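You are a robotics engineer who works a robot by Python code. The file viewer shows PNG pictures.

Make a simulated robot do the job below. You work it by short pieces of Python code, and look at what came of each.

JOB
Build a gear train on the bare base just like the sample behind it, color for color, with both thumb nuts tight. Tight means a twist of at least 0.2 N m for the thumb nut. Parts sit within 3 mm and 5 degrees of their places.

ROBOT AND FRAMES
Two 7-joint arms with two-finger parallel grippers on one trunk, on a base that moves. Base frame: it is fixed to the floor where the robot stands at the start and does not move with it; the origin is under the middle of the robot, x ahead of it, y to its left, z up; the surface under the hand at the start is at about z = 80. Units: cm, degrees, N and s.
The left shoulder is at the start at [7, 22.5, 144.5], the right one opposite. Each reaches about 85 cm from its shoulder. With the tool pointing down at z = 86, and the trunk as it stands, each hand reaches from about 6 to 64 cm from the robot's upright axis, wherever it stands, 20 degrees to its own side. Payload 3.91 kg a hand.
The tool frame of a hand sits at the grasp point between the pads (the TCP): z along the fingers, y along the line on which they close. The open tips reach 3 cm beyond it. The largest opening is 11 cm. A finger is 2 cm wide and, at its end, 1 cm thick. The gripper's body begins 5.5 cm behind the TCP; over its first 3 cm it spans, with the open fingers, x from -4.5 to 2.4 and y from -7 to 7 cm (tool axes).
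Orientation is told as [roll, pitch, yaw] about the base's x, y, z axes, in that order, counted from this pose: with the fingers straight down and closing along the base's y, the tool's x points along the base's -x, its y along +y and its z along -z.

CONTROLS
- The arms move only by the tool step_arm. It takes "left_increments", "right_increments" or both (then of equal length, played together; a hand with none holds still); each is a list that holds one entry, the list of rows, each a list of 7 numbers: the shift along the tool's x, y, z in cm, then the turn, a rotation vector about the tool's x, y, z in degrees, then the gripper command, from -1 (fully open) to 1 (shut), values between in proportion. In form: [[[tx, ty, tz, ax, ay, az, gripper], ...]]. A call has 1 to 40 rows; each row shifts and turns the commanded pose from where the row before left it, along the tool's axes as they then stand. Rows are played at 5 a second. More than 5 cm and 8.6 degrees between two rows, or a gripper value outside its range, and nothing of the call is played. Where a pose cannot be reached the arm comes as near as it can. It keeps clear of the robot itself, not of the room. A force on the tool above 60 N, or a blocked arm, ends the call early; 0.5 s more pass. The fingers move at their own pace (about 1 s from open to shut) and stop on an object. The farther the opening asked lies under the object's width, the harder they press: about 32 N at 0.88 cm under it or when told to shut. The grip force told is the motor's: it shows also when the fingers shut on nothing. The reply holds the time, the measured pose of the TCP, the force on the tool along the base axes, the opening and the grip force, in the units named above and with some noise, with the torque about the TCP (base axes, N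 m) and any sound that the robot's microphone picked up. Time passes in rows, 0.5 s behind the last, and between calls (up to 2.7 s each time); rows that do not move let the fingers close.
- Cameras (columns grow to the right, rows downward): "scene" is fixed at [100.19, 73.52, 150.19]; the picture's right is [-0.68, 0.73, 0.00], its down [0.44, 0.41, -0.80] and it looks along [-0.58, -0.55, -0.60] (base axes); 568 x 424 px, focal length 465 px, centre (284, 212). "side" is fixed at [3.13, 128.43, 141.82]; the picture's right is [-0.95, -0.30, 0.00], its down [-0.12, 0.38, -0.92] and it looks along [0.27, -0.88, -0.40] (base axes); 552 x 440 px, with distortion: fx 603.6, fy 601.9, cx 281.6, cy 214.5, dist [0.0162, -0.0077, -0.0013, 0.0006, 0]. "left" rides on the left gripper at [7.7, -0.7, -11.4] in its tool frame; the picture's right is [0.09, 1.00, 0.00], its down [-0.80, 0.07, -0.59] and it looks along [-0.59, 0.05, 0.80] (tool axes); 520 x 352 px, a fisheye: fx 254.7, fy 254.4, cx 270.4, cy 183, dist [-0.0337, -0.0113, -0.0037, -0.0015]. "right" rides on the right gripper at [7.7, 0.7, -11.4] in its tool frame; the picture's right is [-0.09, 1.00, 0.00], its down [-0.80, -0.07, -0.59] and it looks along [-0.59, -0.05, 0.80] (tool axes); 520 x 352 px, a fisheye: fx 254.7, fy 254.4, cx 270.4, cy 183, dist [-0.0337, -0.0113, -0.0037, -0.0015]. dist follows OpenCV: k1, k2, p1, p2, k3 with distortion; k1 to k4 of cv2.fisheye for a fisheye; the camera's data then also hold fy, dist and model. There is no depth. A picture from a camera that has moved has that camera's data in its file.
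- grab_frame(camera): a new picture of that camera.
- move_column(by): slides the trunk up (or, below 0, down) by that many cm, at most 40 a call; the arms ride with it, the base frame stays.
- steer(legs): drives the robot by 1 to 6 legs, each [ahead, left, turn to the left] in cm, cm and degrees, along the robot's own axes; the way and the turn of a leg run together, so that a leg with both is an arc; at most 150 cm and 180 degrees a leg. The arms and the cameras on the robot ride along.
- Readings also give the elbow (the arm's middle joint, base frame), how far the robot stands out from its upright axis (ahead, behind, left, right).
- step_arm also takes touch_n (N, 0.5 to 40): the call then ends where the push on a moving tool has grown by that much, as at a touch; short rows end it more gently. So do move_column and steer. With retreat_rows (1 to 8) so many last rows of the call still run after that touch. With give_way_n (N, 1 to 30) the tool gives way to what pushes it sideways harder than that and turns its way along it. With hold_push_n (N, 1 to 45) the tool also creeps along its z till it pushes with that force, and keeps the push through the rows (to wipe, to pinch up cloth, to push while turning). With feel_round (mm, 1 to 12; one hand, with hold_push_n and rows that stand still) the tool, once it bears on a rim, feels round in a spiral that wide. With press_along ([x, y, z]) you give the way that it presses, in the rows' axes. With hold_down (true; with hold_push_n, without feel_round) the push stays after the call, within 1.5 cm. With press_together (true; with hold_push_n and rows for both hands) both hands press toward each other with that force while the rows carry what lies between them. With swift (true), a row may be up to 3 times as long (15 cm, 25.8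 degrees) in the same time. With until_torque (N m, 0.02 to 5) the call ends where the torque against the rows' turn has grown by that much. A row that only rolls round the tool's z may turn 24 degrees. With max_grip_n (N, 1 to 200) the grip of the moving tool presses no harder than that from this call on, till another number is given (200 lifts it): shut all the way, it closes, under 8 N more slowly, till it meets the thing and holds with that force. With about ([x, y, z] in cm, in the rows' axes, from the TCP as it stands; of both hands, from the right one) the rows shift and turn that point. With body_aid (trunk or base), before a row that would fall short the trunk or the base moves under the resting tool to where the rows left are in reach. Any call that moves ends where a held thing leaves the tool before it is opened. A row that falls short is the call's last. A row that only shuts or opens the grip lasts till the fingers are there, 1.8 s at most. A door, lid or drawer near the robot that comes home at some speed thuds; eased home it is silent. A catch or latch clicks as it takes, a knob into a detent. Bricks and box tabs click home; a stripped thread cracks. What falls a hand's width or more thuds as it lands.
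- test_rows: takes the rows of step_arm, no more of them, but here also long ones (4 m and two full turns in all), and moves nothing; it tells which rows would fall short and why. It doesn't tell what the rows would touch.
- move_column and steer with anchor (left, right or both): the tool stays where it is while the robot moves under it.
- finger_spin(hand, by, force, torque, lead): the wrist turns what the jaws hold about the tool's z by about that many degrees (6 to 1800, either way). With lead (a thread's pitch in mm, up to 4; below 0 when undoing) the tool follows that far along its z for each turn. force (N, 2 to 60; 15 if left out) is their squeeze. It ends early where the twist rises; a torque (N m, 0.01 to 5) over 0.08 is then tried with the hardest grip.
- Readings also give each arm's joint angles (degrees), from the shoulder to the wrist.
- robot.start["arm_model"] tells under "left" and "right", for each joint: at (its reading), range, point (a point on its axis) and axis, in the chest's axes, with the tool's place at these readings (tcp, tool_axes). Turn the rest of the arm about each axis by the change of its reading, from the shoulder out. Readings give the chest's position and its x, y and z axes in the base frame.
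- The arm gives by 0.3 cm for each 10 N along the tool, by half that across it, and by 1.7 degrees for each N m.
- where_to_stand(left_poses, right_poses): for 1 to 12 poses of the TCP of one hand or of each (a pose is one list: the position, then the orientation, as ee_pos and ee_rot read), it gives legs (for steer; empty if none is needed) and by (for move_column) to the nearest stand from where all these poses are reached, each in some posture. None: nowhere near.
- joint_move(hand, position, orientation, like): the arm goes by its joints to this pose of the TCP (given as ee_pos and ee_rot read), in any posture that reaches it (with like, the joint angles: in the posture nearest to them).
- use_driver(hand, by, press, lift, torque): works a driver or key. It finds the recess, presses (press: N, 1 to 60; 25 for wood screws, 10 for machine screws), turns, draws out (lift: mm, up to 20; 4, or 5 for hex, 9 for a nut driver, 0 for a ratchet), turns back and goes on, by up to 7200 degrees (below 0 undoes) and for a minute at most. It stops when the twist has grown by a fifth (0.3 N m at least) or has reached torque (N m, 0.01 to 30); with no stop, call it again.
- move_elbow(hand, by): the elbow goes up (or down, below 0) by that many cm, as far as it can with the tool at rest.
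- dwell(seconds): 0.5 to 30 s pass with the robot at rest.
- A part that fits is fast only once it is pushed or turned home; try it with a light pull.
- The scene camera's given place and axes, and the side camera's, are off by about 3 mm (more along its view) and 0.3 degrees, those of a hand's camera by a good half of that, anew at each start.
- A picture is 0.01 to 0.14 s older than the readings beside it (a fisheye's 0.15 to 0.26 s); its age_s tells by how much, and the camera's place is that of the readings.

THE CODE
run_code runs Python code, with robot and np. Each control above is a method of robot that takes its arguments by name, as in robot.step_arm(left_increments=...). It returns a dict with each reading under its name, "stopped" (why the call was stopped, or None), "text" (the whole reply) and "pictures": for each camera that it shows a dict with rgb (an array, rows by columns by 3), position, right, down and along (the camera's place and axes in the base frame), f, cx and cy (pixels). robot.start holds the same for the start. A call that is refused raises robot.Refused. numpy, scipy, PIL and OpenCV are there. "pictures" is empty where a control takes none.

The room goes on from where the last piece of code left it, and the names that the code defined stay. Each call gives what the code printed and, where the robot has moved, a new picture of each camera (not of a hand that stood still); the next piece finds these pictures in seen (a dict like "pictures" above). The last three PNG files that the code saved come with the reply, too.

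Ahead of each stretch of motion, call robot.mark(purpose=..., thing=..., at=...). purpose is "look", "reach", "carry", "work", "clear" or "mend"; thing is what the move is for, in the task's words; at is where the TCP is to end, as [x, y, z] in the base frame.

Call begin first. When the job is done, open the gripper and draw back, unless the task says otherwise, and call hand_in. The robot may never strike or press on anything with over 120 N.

Request:
begin()

```text
The code runs in /workdir/runs/start0.
time_s: 0.0
left_ee_pos: [40.14, 59.44, 115.43]
left_ee_rot: [-0.1, 0.1, 0.0]
left_wrist_force: [-0.1, 0.4, -1.1]
left_wrist_torque: [0.05, -0.01, -0.03]
left_width: 10.98
left_finger_force: 0.0
left_joint angles: [-31.5, 106.8, 8.4, 79.6, -68.5, 18.2, 89.0]
left_elbow: [13.78, 51.01, 151.07]
right_ee_pos: [42.45, -12.8, 101.98]
right_ee_rot: [-0.1, 0.1, 0.0]
right_wrist_force: [-1.2, 0.7, -0.2]
right_wrist_torque: [0.01, 0.01, 0.01]
right_width: 11.0
right_finger_force: 0.2
right_joint angles: [-2.3, -6.3, -5.7, 104.9, -26.7, -104.6, 31.3]
right_elbow: [7.44, -19.09, 114.52]
trunk travel left (down, up): [-94.0, 0.0]
robot x, y, heading: [0.13, 0.22, -0.0]
stands out: [47.5, 26.5, 66.4, 28.2]
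chest position: [0.44, 0.32, 144.53]
chest axes: [[1.0, 0.0, -0.0029], [0.0, 1.0, -0.0022], [0.0029, 0.0022, 1.0]]
at 0 s; pictures: scene, right, left, side
```

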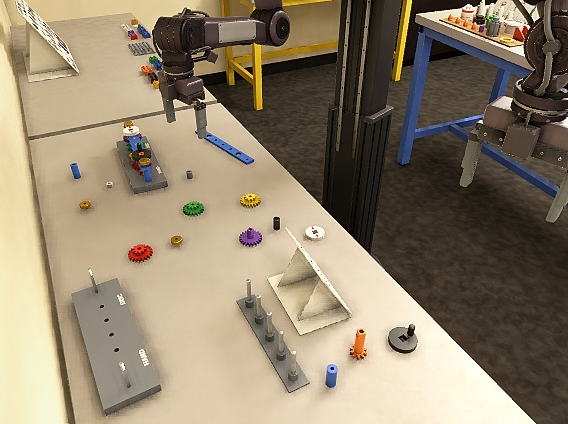

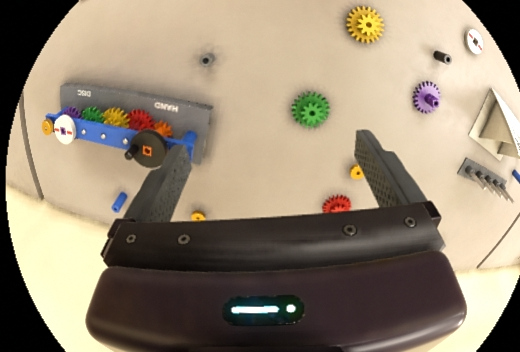

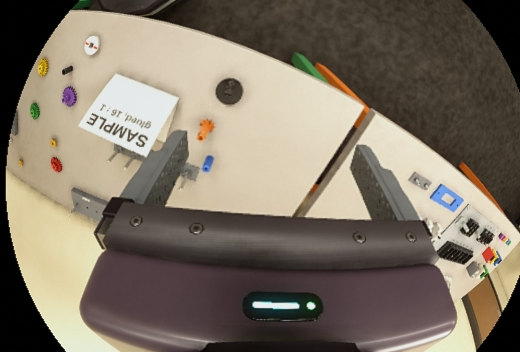

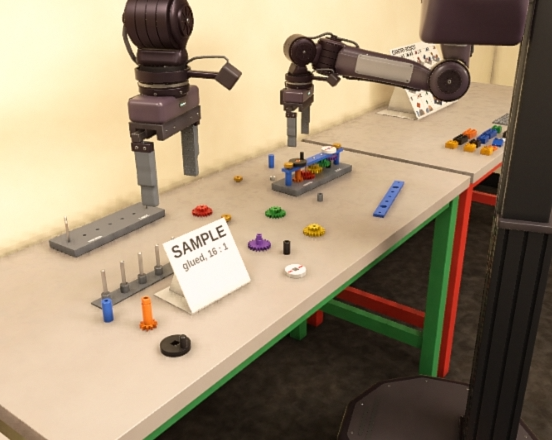

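```python
import cv2, numpy as np
from PIL import Image
P=robot.start['pictures']
for k,v in P.items():
    print(k,{a:(b if a!='rgb' else b.shape) for a,b in v.items()})
print(robot.start.keys())
print(robot.start['arm_model'])
def crop(p,x0,y0,x1,y1,s,name):
    im=p['rgb'][y0:y1,x0:x1]
    im=cv2.resize(im,None,fx=s,fy=s,interpolation=cv2.INTER_CUBIC)
    Image.fromarray(im).save(name)
crop(P['scene'],50,100,290,280,5,'a.png')
crop(P['side'],220,120,430,260,6,'b.png')
crop(P['right'],20,50,250,230,5,'c.png')
```

```text
scene {'position': array([100.19,  73.52, 150.19]), 'right': array([-0.683 ,  0.7304,  0.    ]), 'down': array([ 0.4386,  0.4101, -0.7997]), 'along': array([-0.5841, -0.5462, -0.6004]), 'f': 464.8, 'cx': 284.0, 'cy': 212.0, 'age_s': 0.098, 'rgb': (424, 568, 3)}
right {'position': array([ 34.75, -12.07, 113.52]), 'right': array([ 0.0864,  0.9962, -0.003 ]), 'down': array([ 0.802 , -0.0678,  0.5934]), 'along': array([ 0.591 , -0.0537, -0.8049]), 'f': 254.7, 'cx': 270.4, 'cy': 183.0, 'fy': 254.4, 'dist': array([-0.0337, -0.0113, -0.0037, -0.0015]), 'model': 'fisheye', 'age_s': 0.176, 'rgb': (352, 520, 3)}
left {'position': array([ 32.37,  58.75, 126.92]), 'right': array([-0.0878,  0.9961, -0.0021]), 'down': array([0.8012, 0.0718, 0.594 ]), 'along': array([ 0.5918,  0.0505, -0.8045]), 'f': 254.7, 'cx': 270.4, 'cy': 183.0, 'fy': 254.4, 'dist': array([-0.0337, -0.0113, -0.0037, -0.0015]), 'model': 'fisheye', 'age_s': 0.175, 'rgb': (352, 520, 3)}
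side {'position': array([  3.13, 128.43, 141.82]), 'right': array([-0.9545, -0.2983,  0.    ]), 'down': array([-0.1185,  0.3791, -0.9178]), 'along': array([ 0.2737, -0.876 , -0.3971]), 'f': 603.6, 'cx': 281.6, 'cy': 214.5, 'fy': 601.9, 'dist': array([ 0.0162, -0.0077, -0.0013,  0.0006,  0.    ]), 'model': 'radial', 'age_s': 0.06, 'rgb': (440, 552, 3)}
dict_keys(['stopped', 'text', 'time_s', 'left_ee_pos', 'left_ee_rot', 'left_wrist_force', 'left_wrist_torque', 'left_width', 'left_finger_force', 'left_joint angles', 'left_elbow', 'right_ee_pos', 'right_ee_rot', 'right_wrist_force', 'right_wrist_torque', 'right_width', 'right_finger_force', 'right_joint angles', 'right_elbow', 'trunk travel left (down, up)', 'robot x, y, heading', 'stands out', 'chest position', 'chest axes', 'pictures', 'arm_model'])
{'left': {'at': [-31.49, 106.75, 8.39, 79.64, -68.47, 18.21, 89.01], 'range': [[-66.0, 170.0], [-23.0, 147.0], [-147.0, 147.0], [2.0, 144.0], [-84.0, 84.0], [-115.0, 115.0], [-172.0, 172.0]], 'point': [[6.58, 15.18, 0.07], [6.58, 22.18, 0.09], [7.93, 30.8, 2.32], [12.91, 50.81, 6.75], [39.37, 56.46, -2.43], [39.36, 58.83, -9.54], [39.38, 58.84, -15.04]], 'axis': [[0.0, -1.0, -0.0022], [0.8542, 0.0011, -0.5199], [-0.1499, -0.957, -0.2483], [-0.3679, 0.2871, -0.8844], [0.0176, -0.9488, -0.3154], [-0.9998, -0.0171, -0.0045], [-0.0044, -0.0031, 1.0]], 'slides': [False, False, False, False, False, False, False], 'tcp': [39.44, 58.88, -28.54], 'tool_axes': [[-1.0, 0.0001, -0.0044], [0.0001, 1.0, 0.0031], [0.0044, 0.0031, -1.0]]}, 'right': {'at': [-2.33, -6.34, -5.67, 104.91, -26.66, -104.59, 31.34], 'range': [[-66.0, 170.0], [-23.0, 147.0], [-147.0, 147.0], [2.0, 144.0], [-84.0, 84.0], [-115.0, 115.0], [-172.0, 172.0]], 'point': [[6.58, -15.82, 0.0], [6.58, -22.82, -0.01], [6.24, -21.8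, -8.95], [7.44, -19.24, -29.85], [35.56, -17.09, -25.23], [41.75, -13.32, -23.3], [41.77, -13.31, -28.8]], 'axis': [[0.0, -1.0, -0.0022], [-0.9993, -0.0001, 0.0377], [-0.0374, 0.1126, -0.9929], [0.0946, -0.9888, -0.1157], [0.2198, 0.1341, -0.9663], [0.5201, -0.8541, -0.0002], [0.0048, 0.0032, -1.0]], 'slides': [False, False, False, False, False, False, False], 'tcp': [41.84, -13.26, -42.3], 'tool_axes': [[-1.0, 0.0001, -0.0048], [0.0, 1.0, 0.0032], [0.0048, 0.0032, -1.0]]}}
at 0 s; pictures: a.png, b.png, c.png
```

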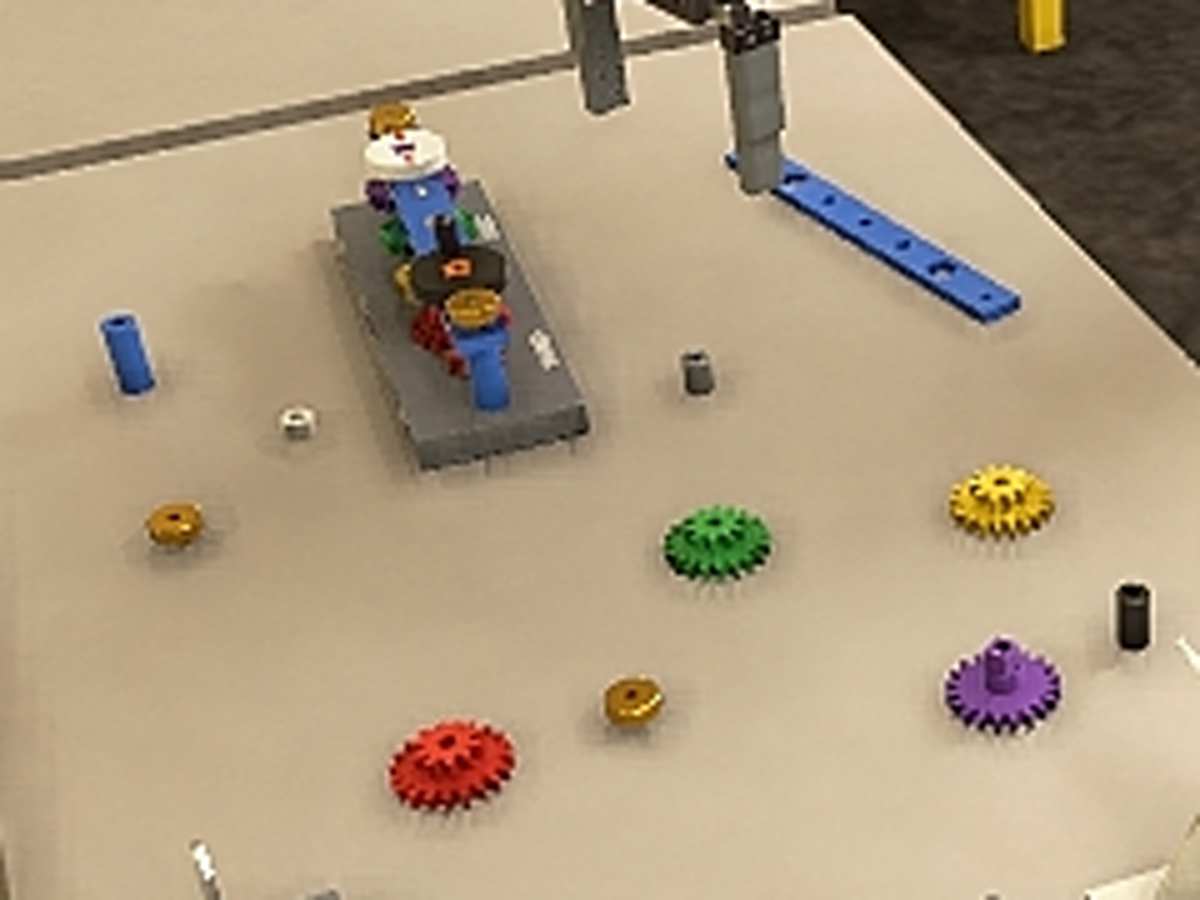

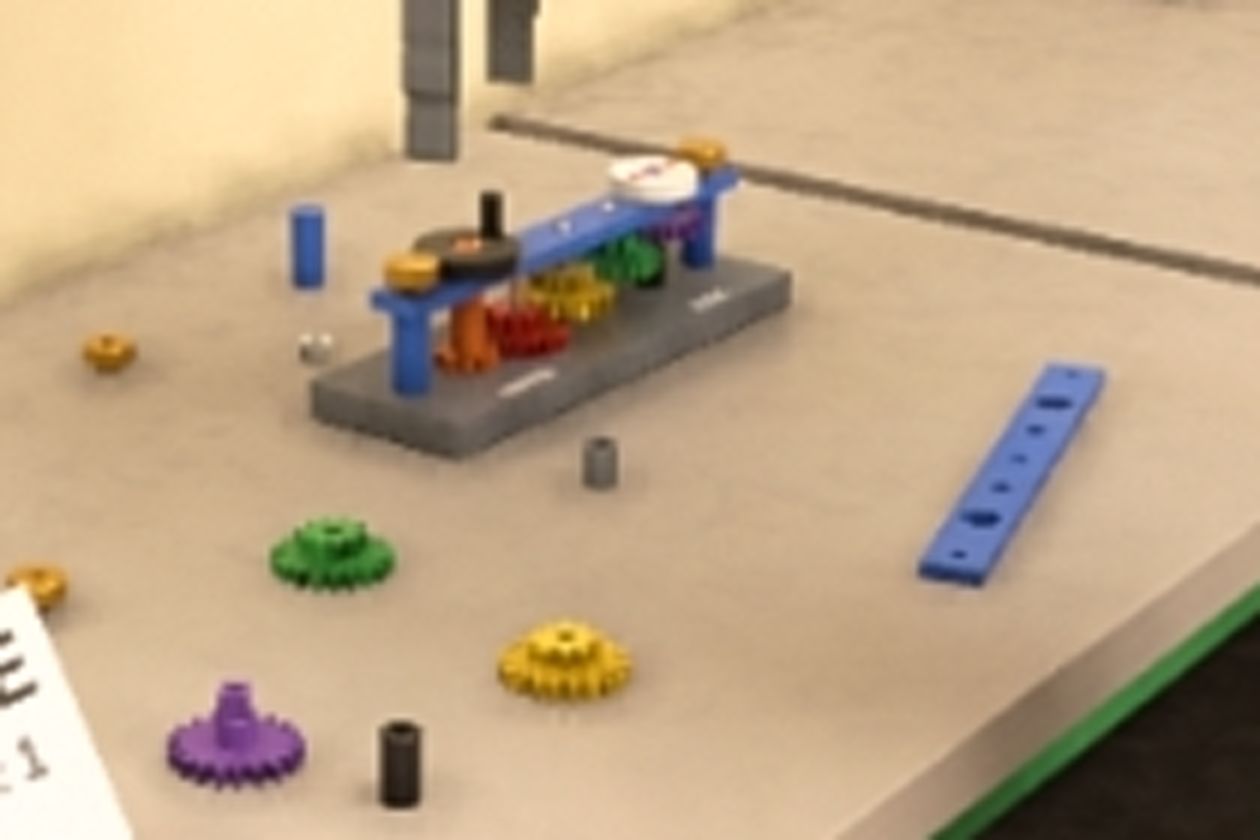

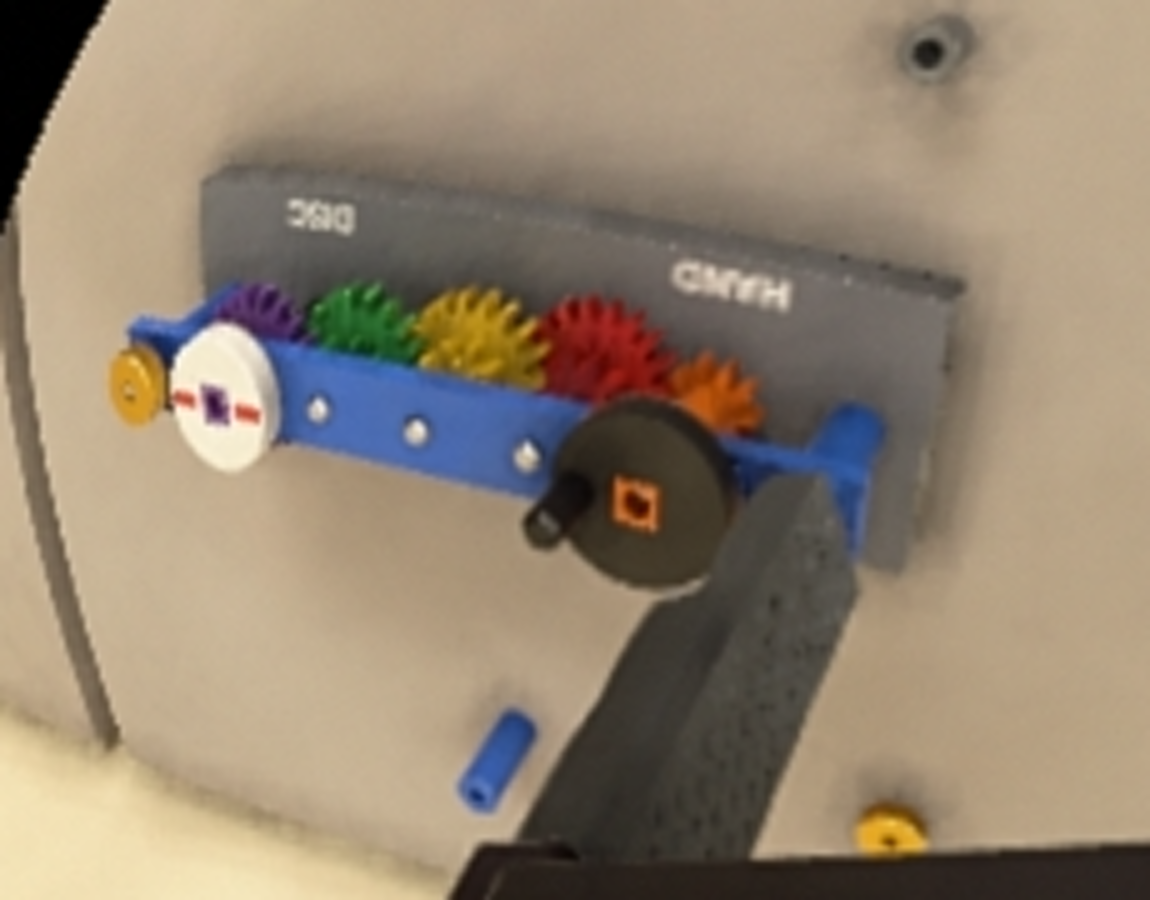

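```python
crop(P['scene'],55,255,195,424,7,'a.png')
crop(P['scene'],220,200,440,410,5,'b.png')
crop(P['side'],40,190,260,370,6,'c.png')
```

```text
at 0 s; pictures: a.png, b.png, c.png
```

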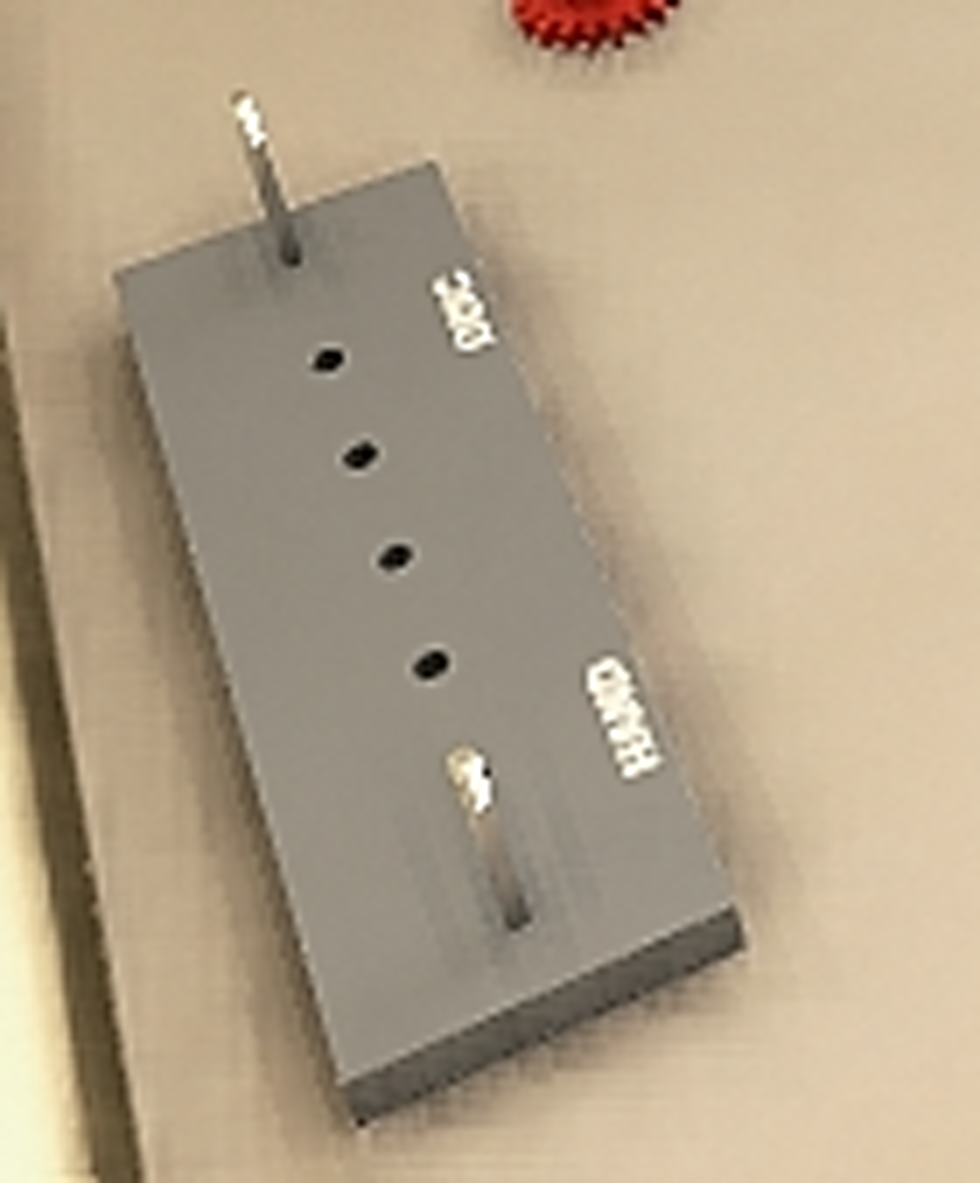

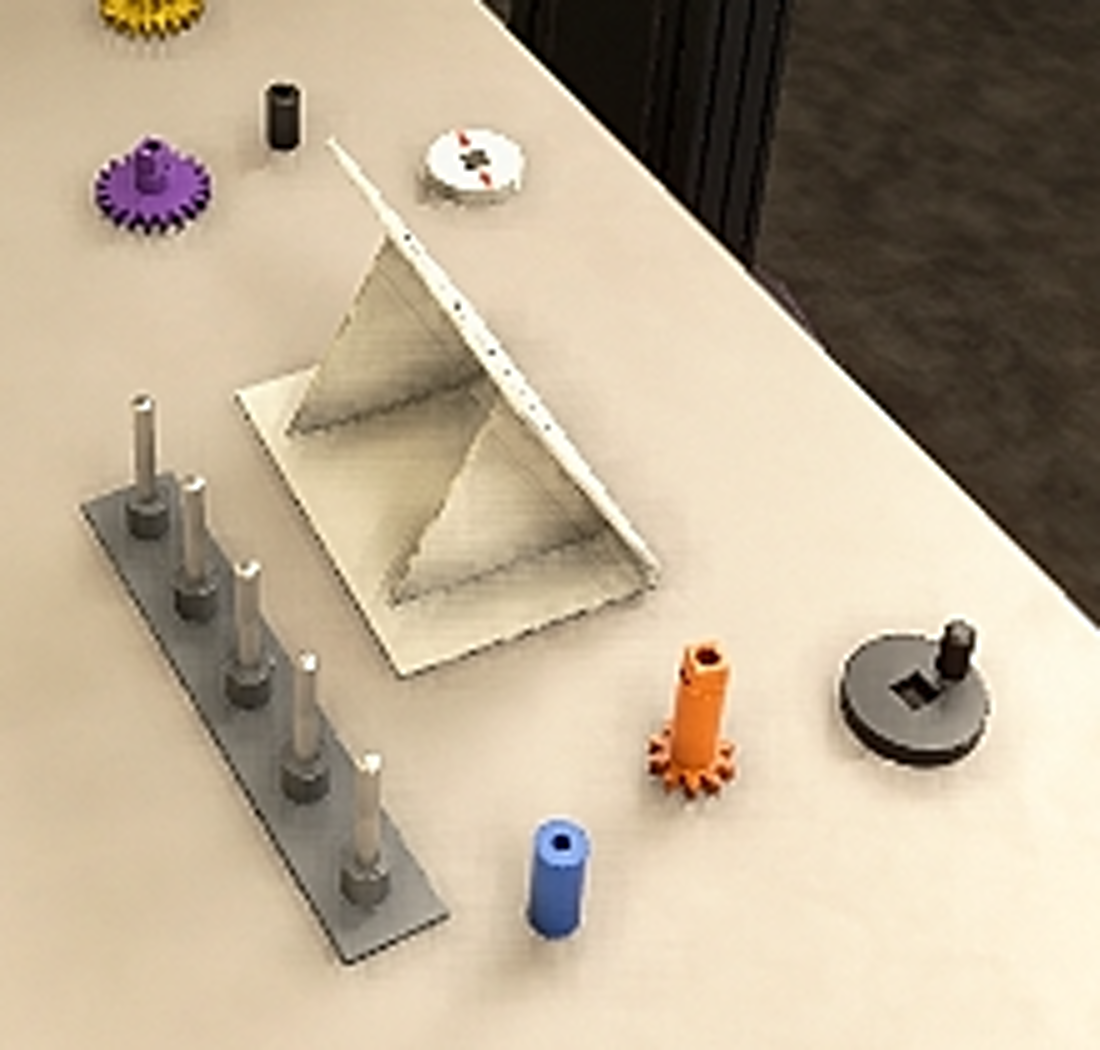

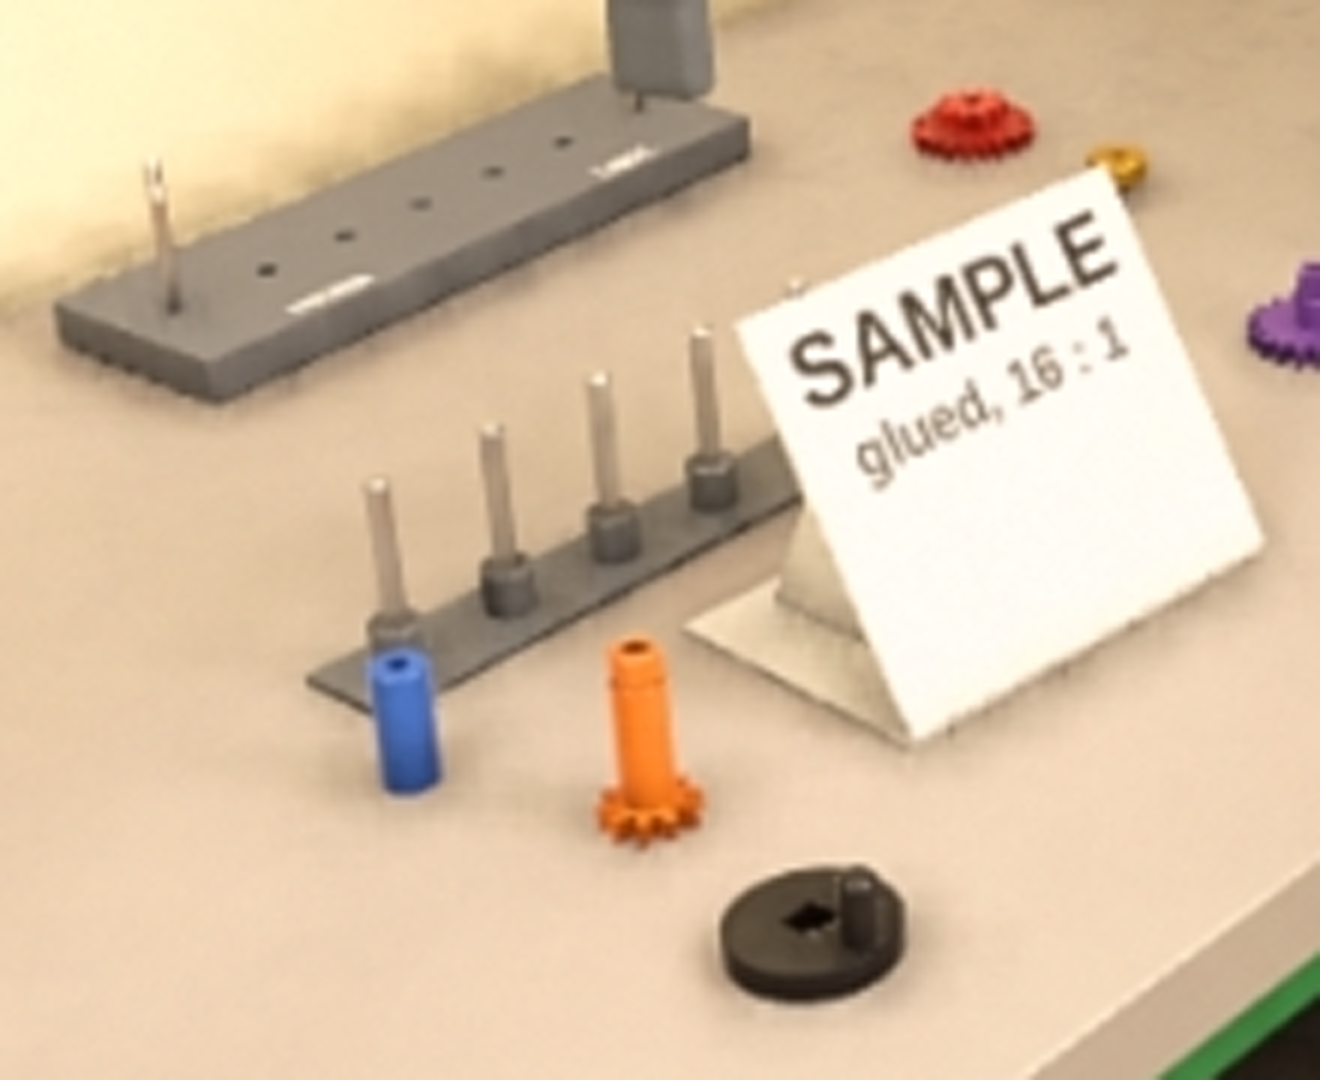

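```python
from scipy.spatial.transform import Rotation as Rot
from scipy.optimize import least_squares
def camR(p):
    M=np.array([p['right'],p['down'],p['along']],float)
    u,s,vt=np.linalg.svd(M); return u@vt
def proj(p,X):
    X=np.atleast_2d(np.array(X,float)); c=(X-p['position'])@camR(p).T
    fx=p['f']; fy=p.get('fy',fx); m=p.get('model')
    if m=='fisheye':
        r=np.hypot(c[:,0],c[:,1]); th=np.arctan2(r,c[:,2]); k=p['dist']
        td=th*(1+k[0]*th**2+k[1]*th**4+k[2]*th**6+k[3]*th**8)
        s=td/np.maximum(r,1e-9); x=c[:,0]*s; y=c[:,1]*s
    else:
        x=c[:,0]/c[:,2]; y=c[:,1]/c[:,2]
        if m=='radial':
            k1,k2,p1,p2,k3=p['dist']; r2=x*x+y*y; g=1+k1*r2+k2*r2**2+k3*r2**3
            x,y=x*g+2*p1*x*y+p2*(r2+2*x*x), y*g+p1*(r2+2*y*y)+2*p2*x*y
    return np.stack([fx*x+p['cx'],fy*y+p['cy']],1)
def ray(p,uv):
    fx=p['f']; fy=p.get('fy',fx); m=p.get('model')
    x=(uv[0]-p['cx'])/fx; y=(uv[1]-p['cy'])/fy
    if m=='fisheye':
        td=np.hypot(x,y); th=td; k=p['dist']
        for _ in range(30): th=td/(1+k[0]*th**2+k[1]*th**4+k[2]*th**6+k[3]*th**8)
        d=np.array([x/max(td,1e-9)*np.sin(th),y/max(td,1e-9)*np.sin(th),np.cos(th)])
    else:
        if m=='radial':
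            q=cv2.undistortPoints(np.array([[[x,y]]],float),np.eye(3),np.array(p['dist'],float))[0,0]; x,y=q
        d=np.array([x,y,1.]); d/=np.linalg.norm(d)
    return camR(p).T@d
def onz(p,uv,z):
    d=ray(p,uv); return p['position']+d*(z-p['position'][2])/d[2]
def tri(obs):
    A=np.zeros((3,3));b=np.zeros(3)
    for p,uv in obs:
        d=ray(p,uv); M=np.eye(3)-np.outer(d,d); A+=M; b+=M@p['position']
    X=np.linalg.solve(A,b)
    return X,[np.round(proj(p,X)[0]-uv,1) for p,uv in obs]
def avg(cam,n=8):
    ps=[robot.grab_frame(camera=cam)['pictures'][cam] for _ in range(n)]
    q=dict(ps[-1]); q['f32']=np.mean([x['rgb'].astype(np.float32) for x in ps],0); q['rgb']=np.clip(q['f32']+.5,0,255).astype(np.uint8)
    for k in ['position','right','down','along']: q[k]=np.mean([x[k] for x in ps],0)
    return q
np.set_printoptions(precision=2,suppress=True,linewidth=160)
r=robot.grab_frame(camera='scene'); print(r['text'])
def cz(x,y,x0,y0,s): return np.array([x0+(x+.5)/s-.5,y0+(y+.5)/s-.5])
S=P['scene'];D=P['side'];Rr=P['right']
s1=lambda x,y:cz(x,y,50,100,5); d1=lambda x,y:cz(x,y,220,120,6); r1=lambda x,y:cz(x,y,20,50,5)
s2=lambda x,y:cz(x,y,55,255,7); s3=lambda x,y:cz(x,y,220,200,5); d2=lambda x,y:cz(x,y,40,190,6)
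pts={'pillarR top':(s1(120,321),d1(308,210)),'white sp':(s1(297,415),d1(316,340)),'gray sp':(s1(696,357),d1(600,442)),
'nutR':(s1(174,517),d1(108,345)),'green':(s1(717,520),d1(333,528)),'yellow':(s1(1002,483),d1(566,636)),'purple':(s1(1002,646),d1(235,686)),
'black sp':(s1(1134,591),d1(401,728)),'red':(s1(447,742),d2(973,97)),'nutL':(s1(631,694),d2(1118,155)),
'orange':(s3(707,656),d2(636,647)),'pillarL':(s3(561,842),d2(399,664)),'wheel':(s3(913,690),d2(808,917)),
'ax1':(s3(371,762),d2(376,484)),'ax2':(s3(307,660),d2(491,429)),'ax3':(s3(247,568),d2(598,378)),'ax4':(s3(193,482),d2(700,331)),'ax5':(s3(142,402),d2(795,285)),
'h2':(s2(431,664),d2(345,236)),'h3':(s2(395,556),d2(420,204)),'h4':(s2(360,455),d2(492,172)),'h5':(s2(328,360),d2(562,142)),
'stud1 foot':(s2(516,920),d2(174,308)),'stud2 foot':(s2(291,260),d2(640,107)),'stud1 top':(s2(462,755),d2(152,162)),
'cornerNL':(s2(735,905),d2(212,365)),'cornerFL':(s2(340,1085),d2(56,306)),'cornerNR':(s2(433,162),d2(749,118)),
'br1':(s1(986,297),d1(959,554)),'br2':(s1(943,269),d1(981,518)),'br3':(s1(903,244),d1(1001,487)),'br4':(s1(865,222),d1(1019,458)),'br5':(s1(828,201),d1(1036,429)),'br6':(s1(793,178),d1(1053,402)),
'S wheel':(s1(457,267),d1(467,244)),'S disc':(s1(404,149),d1(655,172)),'S nut1':(s1(473,303),d1(413,262)),'S nut2':(s1(392,113),d1(702,147)),'S knob':(s1(445,220),d1(490,195)),
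'sign TL':(s3(497,395),d2(738,322)),'sign TR':(s3(331,142),d2(1105,166))}
W={}
for k,(a,b) in pts.items():
    X,e=tri([(S,a),(D,b)]); W[k]=X; print(k,X,e)
```

```text
taken
pillarR top [ 59.85 -42.35  84.63] [array([0.2, 1.1]), array([ 0.4, -0.9])]
white sp [ 56.05 -32.    81.39] [array([0.1, 1. ]), array([ 0.4, -0.8])]
gray sp [ 38.63 -19.81  82.45] [array([0.1, 0.6]), array([ 0.2, -0.5])]
nutR [ 65.34 -27.67  81.64] [array([0.2, 1.2]), array([ 0.4, -0.9])]
green [47.16 -7.09 82.23] [array([0.1, 0.5]), array([ 0.2, -0.5])]
yellow [34.96  0.62 82.05] [array([0. , 0.1]), array([ 0. , -0.1])]
purple [45.12 11.39 83.27] [array([0. , 0.2]), array([ 0.1, -0.2])]
black sp [38.06 12.98 83.28] [array([0. , 0.3]), array([ 0.1, -0.2])]
red [65.62 -2.64 82.15] [array([0. , 0.3]), array([ 0.1, -0.2])]
nutL [57.79  0.1  81.62] [array([0.1, 0.5]), array([ 0.2, -0.4])]
orange [53.47 47.91 86.02] [array([-0.1, -0.4]), array([-0.3,  0.3])]
pillarL [61.55 48.09 84.08] [array([-0.1, -0.4]), array([-0.2,  0.2])]
wheel [46.04 52.35 81.08] [array([-0.1, -0.3]), array([-0.2,  0.2])]
ax1 [65.18 42.95 87.04] [array([0., 0.]), array([ 0., -0.])]
ax2 [63.66 38.67 87.08] [array([0. , 0.1]), array([ 0.1, -0.1])]
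ax3 [62.2  34.4  87.09] [array([0. , 0.2]), array([ 0.1, -0.1])]
ax4 [60.68 30.16 87.08] [array([0.1, 0.3]), array([ 0.2, -0.2])]
ax5 [59.22 25.92 87.13] [array([0.1, 0.5]), array([ 0.3, -0.4])]
h2 [83.35 17.61 82.07] [array([0.1, 0.8]), array([ 0.4, -0.4])]
h3 [82.23 14.   82.08] [array([0.1, 0.9]), array([ 0.4, -0.5])]
h4 [81.13 10.37 82.11] [array([0.1, 0.9]), array([ 0.4, -0.5])]
h5 [80.01  6.74 82.12] [array([0.1, 0.9]), array([ 0.4, -0.6])]
stud1 foot [85.76 25.34 82.08] [array([0. , 0.4]), array([ 0.2, -0.2])]
stud2 foot [78.76  2.48 82.11] [array([0.1, 0.5]), array([ 0.2, -0.3])]
stud1 top [85.69 25.29 88.15] [array([0.1, 1. ]), array([ 0.4, -0.5])]
cornerNL [81.96 28.51 81.76] [array([0. , 0.3]), array([ 0.2, -0.2])]
cornerFL [90.63 25.85 81.71] [array([0.1, 0.7]), array([ 0.3, -0.3])]
cornerNR [73.91  1.87 81.99] [array([0.1, 0.7]), array([ 0.3, -0.5])]
br1 [ 21.62 -14.81  81.06] [array([0. , 0.2]), array([ 0.1, -0.2])]
br2 [ 21.29 -18.86  81.18] [array([0. , 0.3]), array([ 0.1, -0.3])]
br3 [ 20.98 -22.76  81.21] [array([0. , 0.4]), array([ 0.2, -0.5])]
br4 [ 20.72 -26.55  81.2 ] [array([0. , 0.4]), array([ 0.2, -0.4])]
br5 [ 20.48 -30.32  81.21] [array([0. , 0.3]), array([ 0.1, -0.3])]
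br6 [ 20.18 -34.06  81.29] [array([0.1, 0.5]), array([ 0.2, -0.5])]
S wheel [ 47.24 -27.94  88.46] [array([0.1, 0.8]), array([ 0.3, -0.7])]
S disc [ 41.54 -42.18  88.33] [array([0.1, 0.8]), array([ 0.3, -0.7])]
S nut1 [ 48.77 -24.11  88.55] [array([0.1, 0.4]), array([ 0.2, -0.4])]
S nut2 [ 39.96 -45.82  88.78] [array([0.1, 0.9]), array([ 0.3, -0.8])]
S knob [ 46.57 -29.44  90.46] [array([0.1, 0.7]), array([ 0.3, -0.6])]
sign TL [54.17 38.82 92.53] [array([0.2, 1. ]), array([ 0.5, -0.7])]
sign TR [47.77 24.98 92.67] [array([-0. , -0.3]), array([-0.1,  0.2])]
at 0 s; pictures: none, as the robot has not moved
```

```python
for nm,p,uvs in [('scene',S,[(220,103),(290,174),(350,236),(440,327),(535,423),(29,137),(40,210),(70,423)]),('side',D,[(470,176),(430,204),(380,242),(260,333),(112,439),(0,405),(303,140)])]:
    for uv in uvs: print(nm,uv,onz(p,uv,80))
SA=avg('scene',12); DA=avg('side',12); RA=avg('right',12); LA=avg('left',12)
crop(DA,250,150,552,440,4,'a.png')
crop(SA,0,0,568,424,2,'b.png')
# top-down ortho of the scene
def ortho(p,x0,x1,y0,y1,z,s):
    xs=np.arange(x1,x0,-1/s); ys=np.arange(y1,y0,-1/s)
    Y,X=np.meshgrid(ys,xs); Q=np.stack([X.ravel(),Y.ravel(),np.full(X.size,z)],1)
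    uv=proj(p,Q).astype(np.float32).reshape(X.shape+(2,))
    return cv2.remap(p['rgb'],uv[...,0],uv[...,1],cv2.INTER_CUBIC)
im=ortho(SA,0,100,-60,70,80.5,9).copy()
for x in range(0,101,10): cv2.line(im,(0,int((100-x)*9)),(im.shape[1],int((100-x)*9)),(0,0,255),1); cv2.putText(im,str(x),(2,int((100-x)*9)-2),0,.4,(255,0,0))
for y in range(-60,71,10): cv2.line(im,(int((70-y)*9),0),(int((70-y)*9),900),(0,0,255),1); cv2.putText(im,str(y),(int((70-y)*9)+2,12),0,.4,(255,0,0))
Image.fromarray(im).save('c.png')
```

```text
scene (220, 103) [ -0.6  -52.78  80.  ]
scene (290, 174) [17.7  -1.29 80.  ]
scene (350, 236) [28.17 27.44 80.  ]
scene (440, 327) [38.22 55.97 80.  ]
scene (535, 423) [45.27 76.03 80.  ]
scene (29, 137) [ 58.47 -77.33  80.  ]
scene (40, 210) [ 73.45 -35.99  80.  ]
scene (70, 423) [95.05 22.79 80.  ]
side (470, 176) [  0.22 -52.83  80.  ]
side (430, 204) [  9.85 -26.57  80.  ]
side (380, 242) [19.01  0.69 80.  ]
side (260, 333) [33.57 43.84 80.  ]
side (112, 439) [44.74 73.97 80.  ]
side (0, 405) [64.35 72.88 80.  ]
side (303, 140) [ 58.62 -75.02  80.  ]
at 0 s; pictures: a.png, b.png, c.png
```

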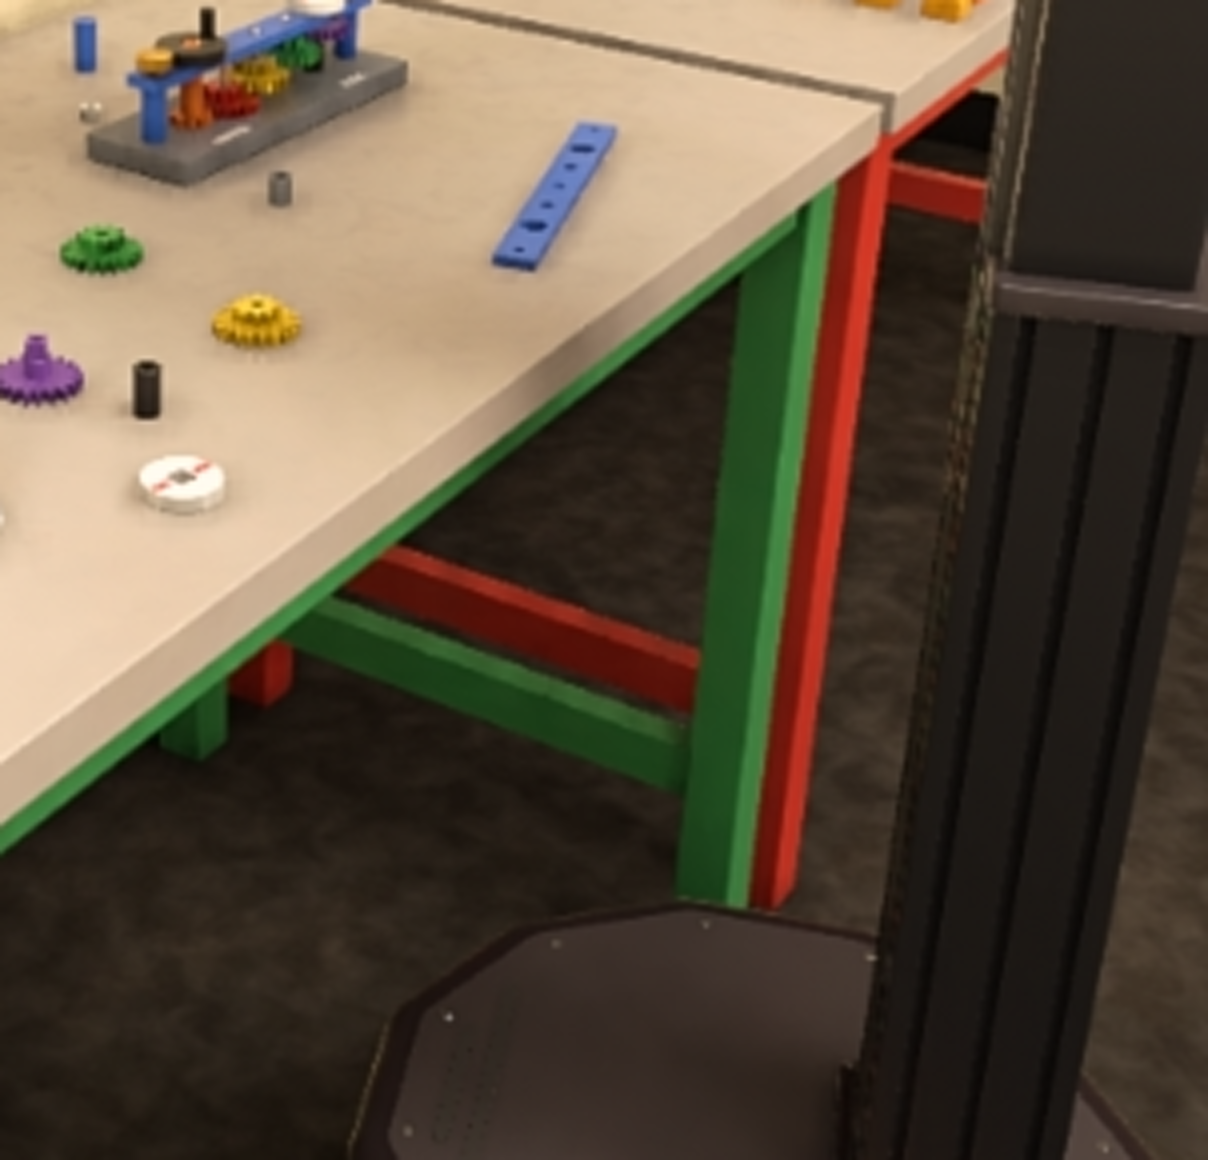

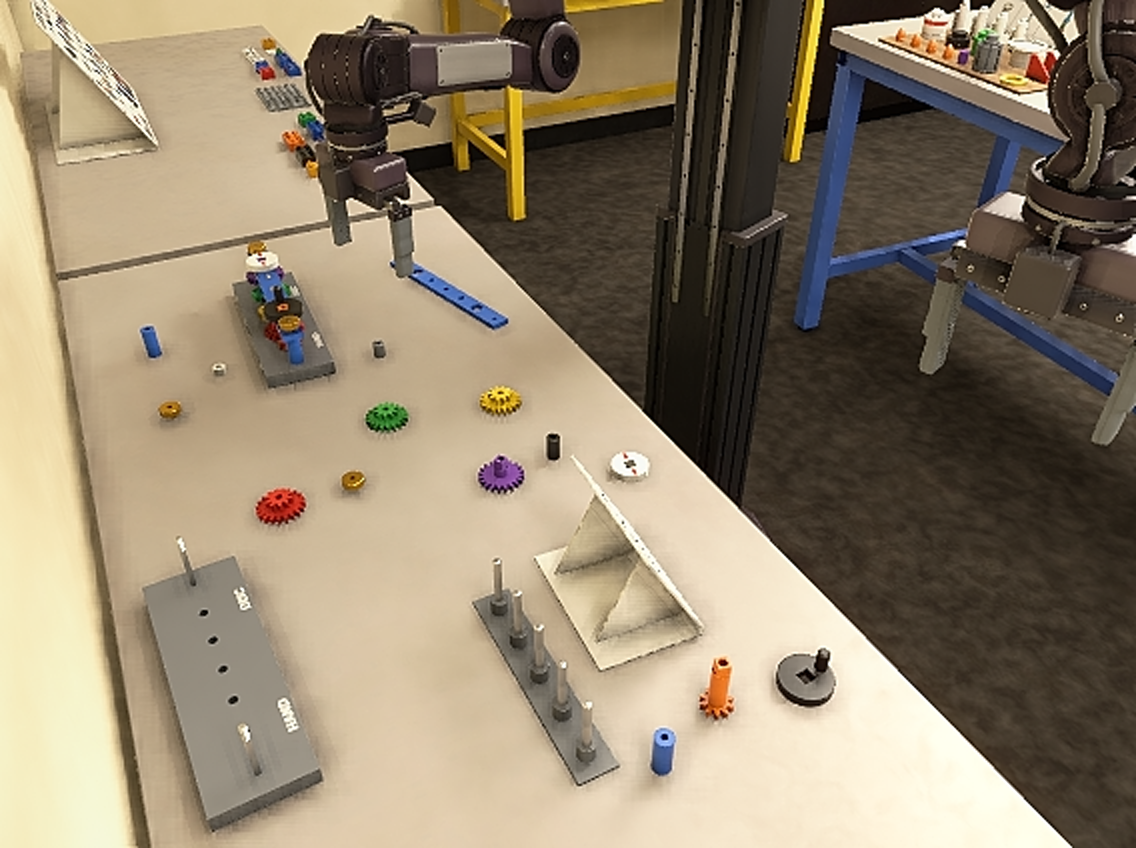

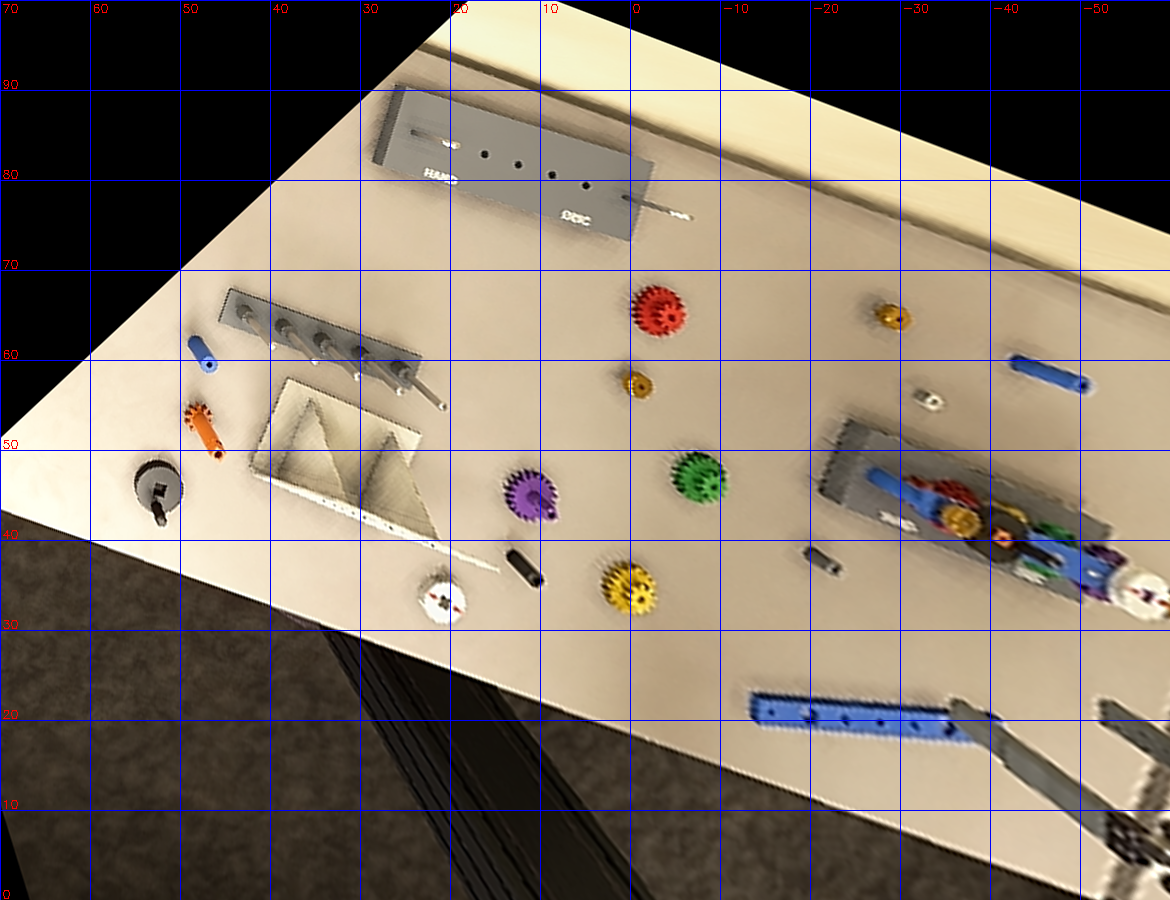

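```python
ang=np.radians(-19.6); U=np.array([np.cos(ang),np.sin(ang),0]); V=np.array([-np.sin(ang),np.cos(ang),0])
uvz=lambda X:np.array([np.dot(X[:3],U),np.dot(X[:3],V),X[2]])
crop(SA,300,60,420,270,5,'a.png')
crop(DA,400,0,552,260,4,'b.png')
crop(SA,0,0,120,424,3,'c.png')
for k in W: print(k,uvz(W[k]))
print(robot.where_to_stand(left_poses=[[85.7,25.3,88,0,0,-19.6],[78.8,2.5,88,0,0,-19.6],[46,52,84,0,0,-19.6]],right_poses=[[85.7,25.3,88,0,0,-19.6],[78.8,2.5,88,0,0,-19.6],[65.3,-27.7,84,0,0,-19.6]]))
```

```text
pillarR top [ 70.59 -19.82  84.63]
white sp [ 63.53 -11.35  81.39]
gray sp [43.03 -5.7  82.45]
nutR [70.84 -4.15 81.64]
green [46.81  9.14 82.23]
yellow [32.72 12.31 82.05]
purple [38.69 25.87 83.27]
black sp [31.5  24.99 83.28]
red [62.7  19.52 82.15]
nutL [54.41 19.48 81.62]
orange [34.3  63.07 86.02]
pillarL [41.86 65.95 84.08]
wheel [25.81 64.76 81.08]
ax1 [47.   62.33 87.04]
ax2 [47.   57.79 87.08]
ax3 [47.06 53.27 87.09]
ax4 [47.05 48.77 87.08]
ax5 [47.09 44.28 87.13]
h2 [72.62 44.55 82.07]
h3 [72.77 40.77 82.08]
h4 [72.95 36.99 82.11]
h5 [73.11 33.18 82.12]
stud1 foot [72.29 52.64 82.08]
stud2 foot [73.37 28.76 82.11]
stud1 top [72.24 52.57 88.15]
cornerNL [67.65 54.35 81.76]
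cornerFL [76.71 54.76 81.71]
cornerNR [69.   26.55 81.99]
br1 [25.33 -6.7  81.06]
br2 [ 26.38 -10.62  81.18]
br3 [ 27.4  -14.4   81.21]
br4 [ 28.42 -18.06  81.2 ]
br5 [ 29.47 -21.69  81.21]
br6 [ 30.44 -25.32  81.29]
S wheel [ 53.88 -10.48  88.46]
S disc [ 53.28 -25.8   88.33]
S nut1 [54.03 -6.35 88.55]
S nut2 [ 53.01 -29.76  88.78]
S knob [ 53.75 -12.11  90.46]
sign TL [38.01 54.74 92.53]
sign TR [36.62 39.56 92.67]
{'stopped': None, 'text': 'legs: None\nby: None', 'legs': None, 'by': None, 'pictures': {}}
at 0 s; pictures: scene, side, a.png, b.png, c.png
```

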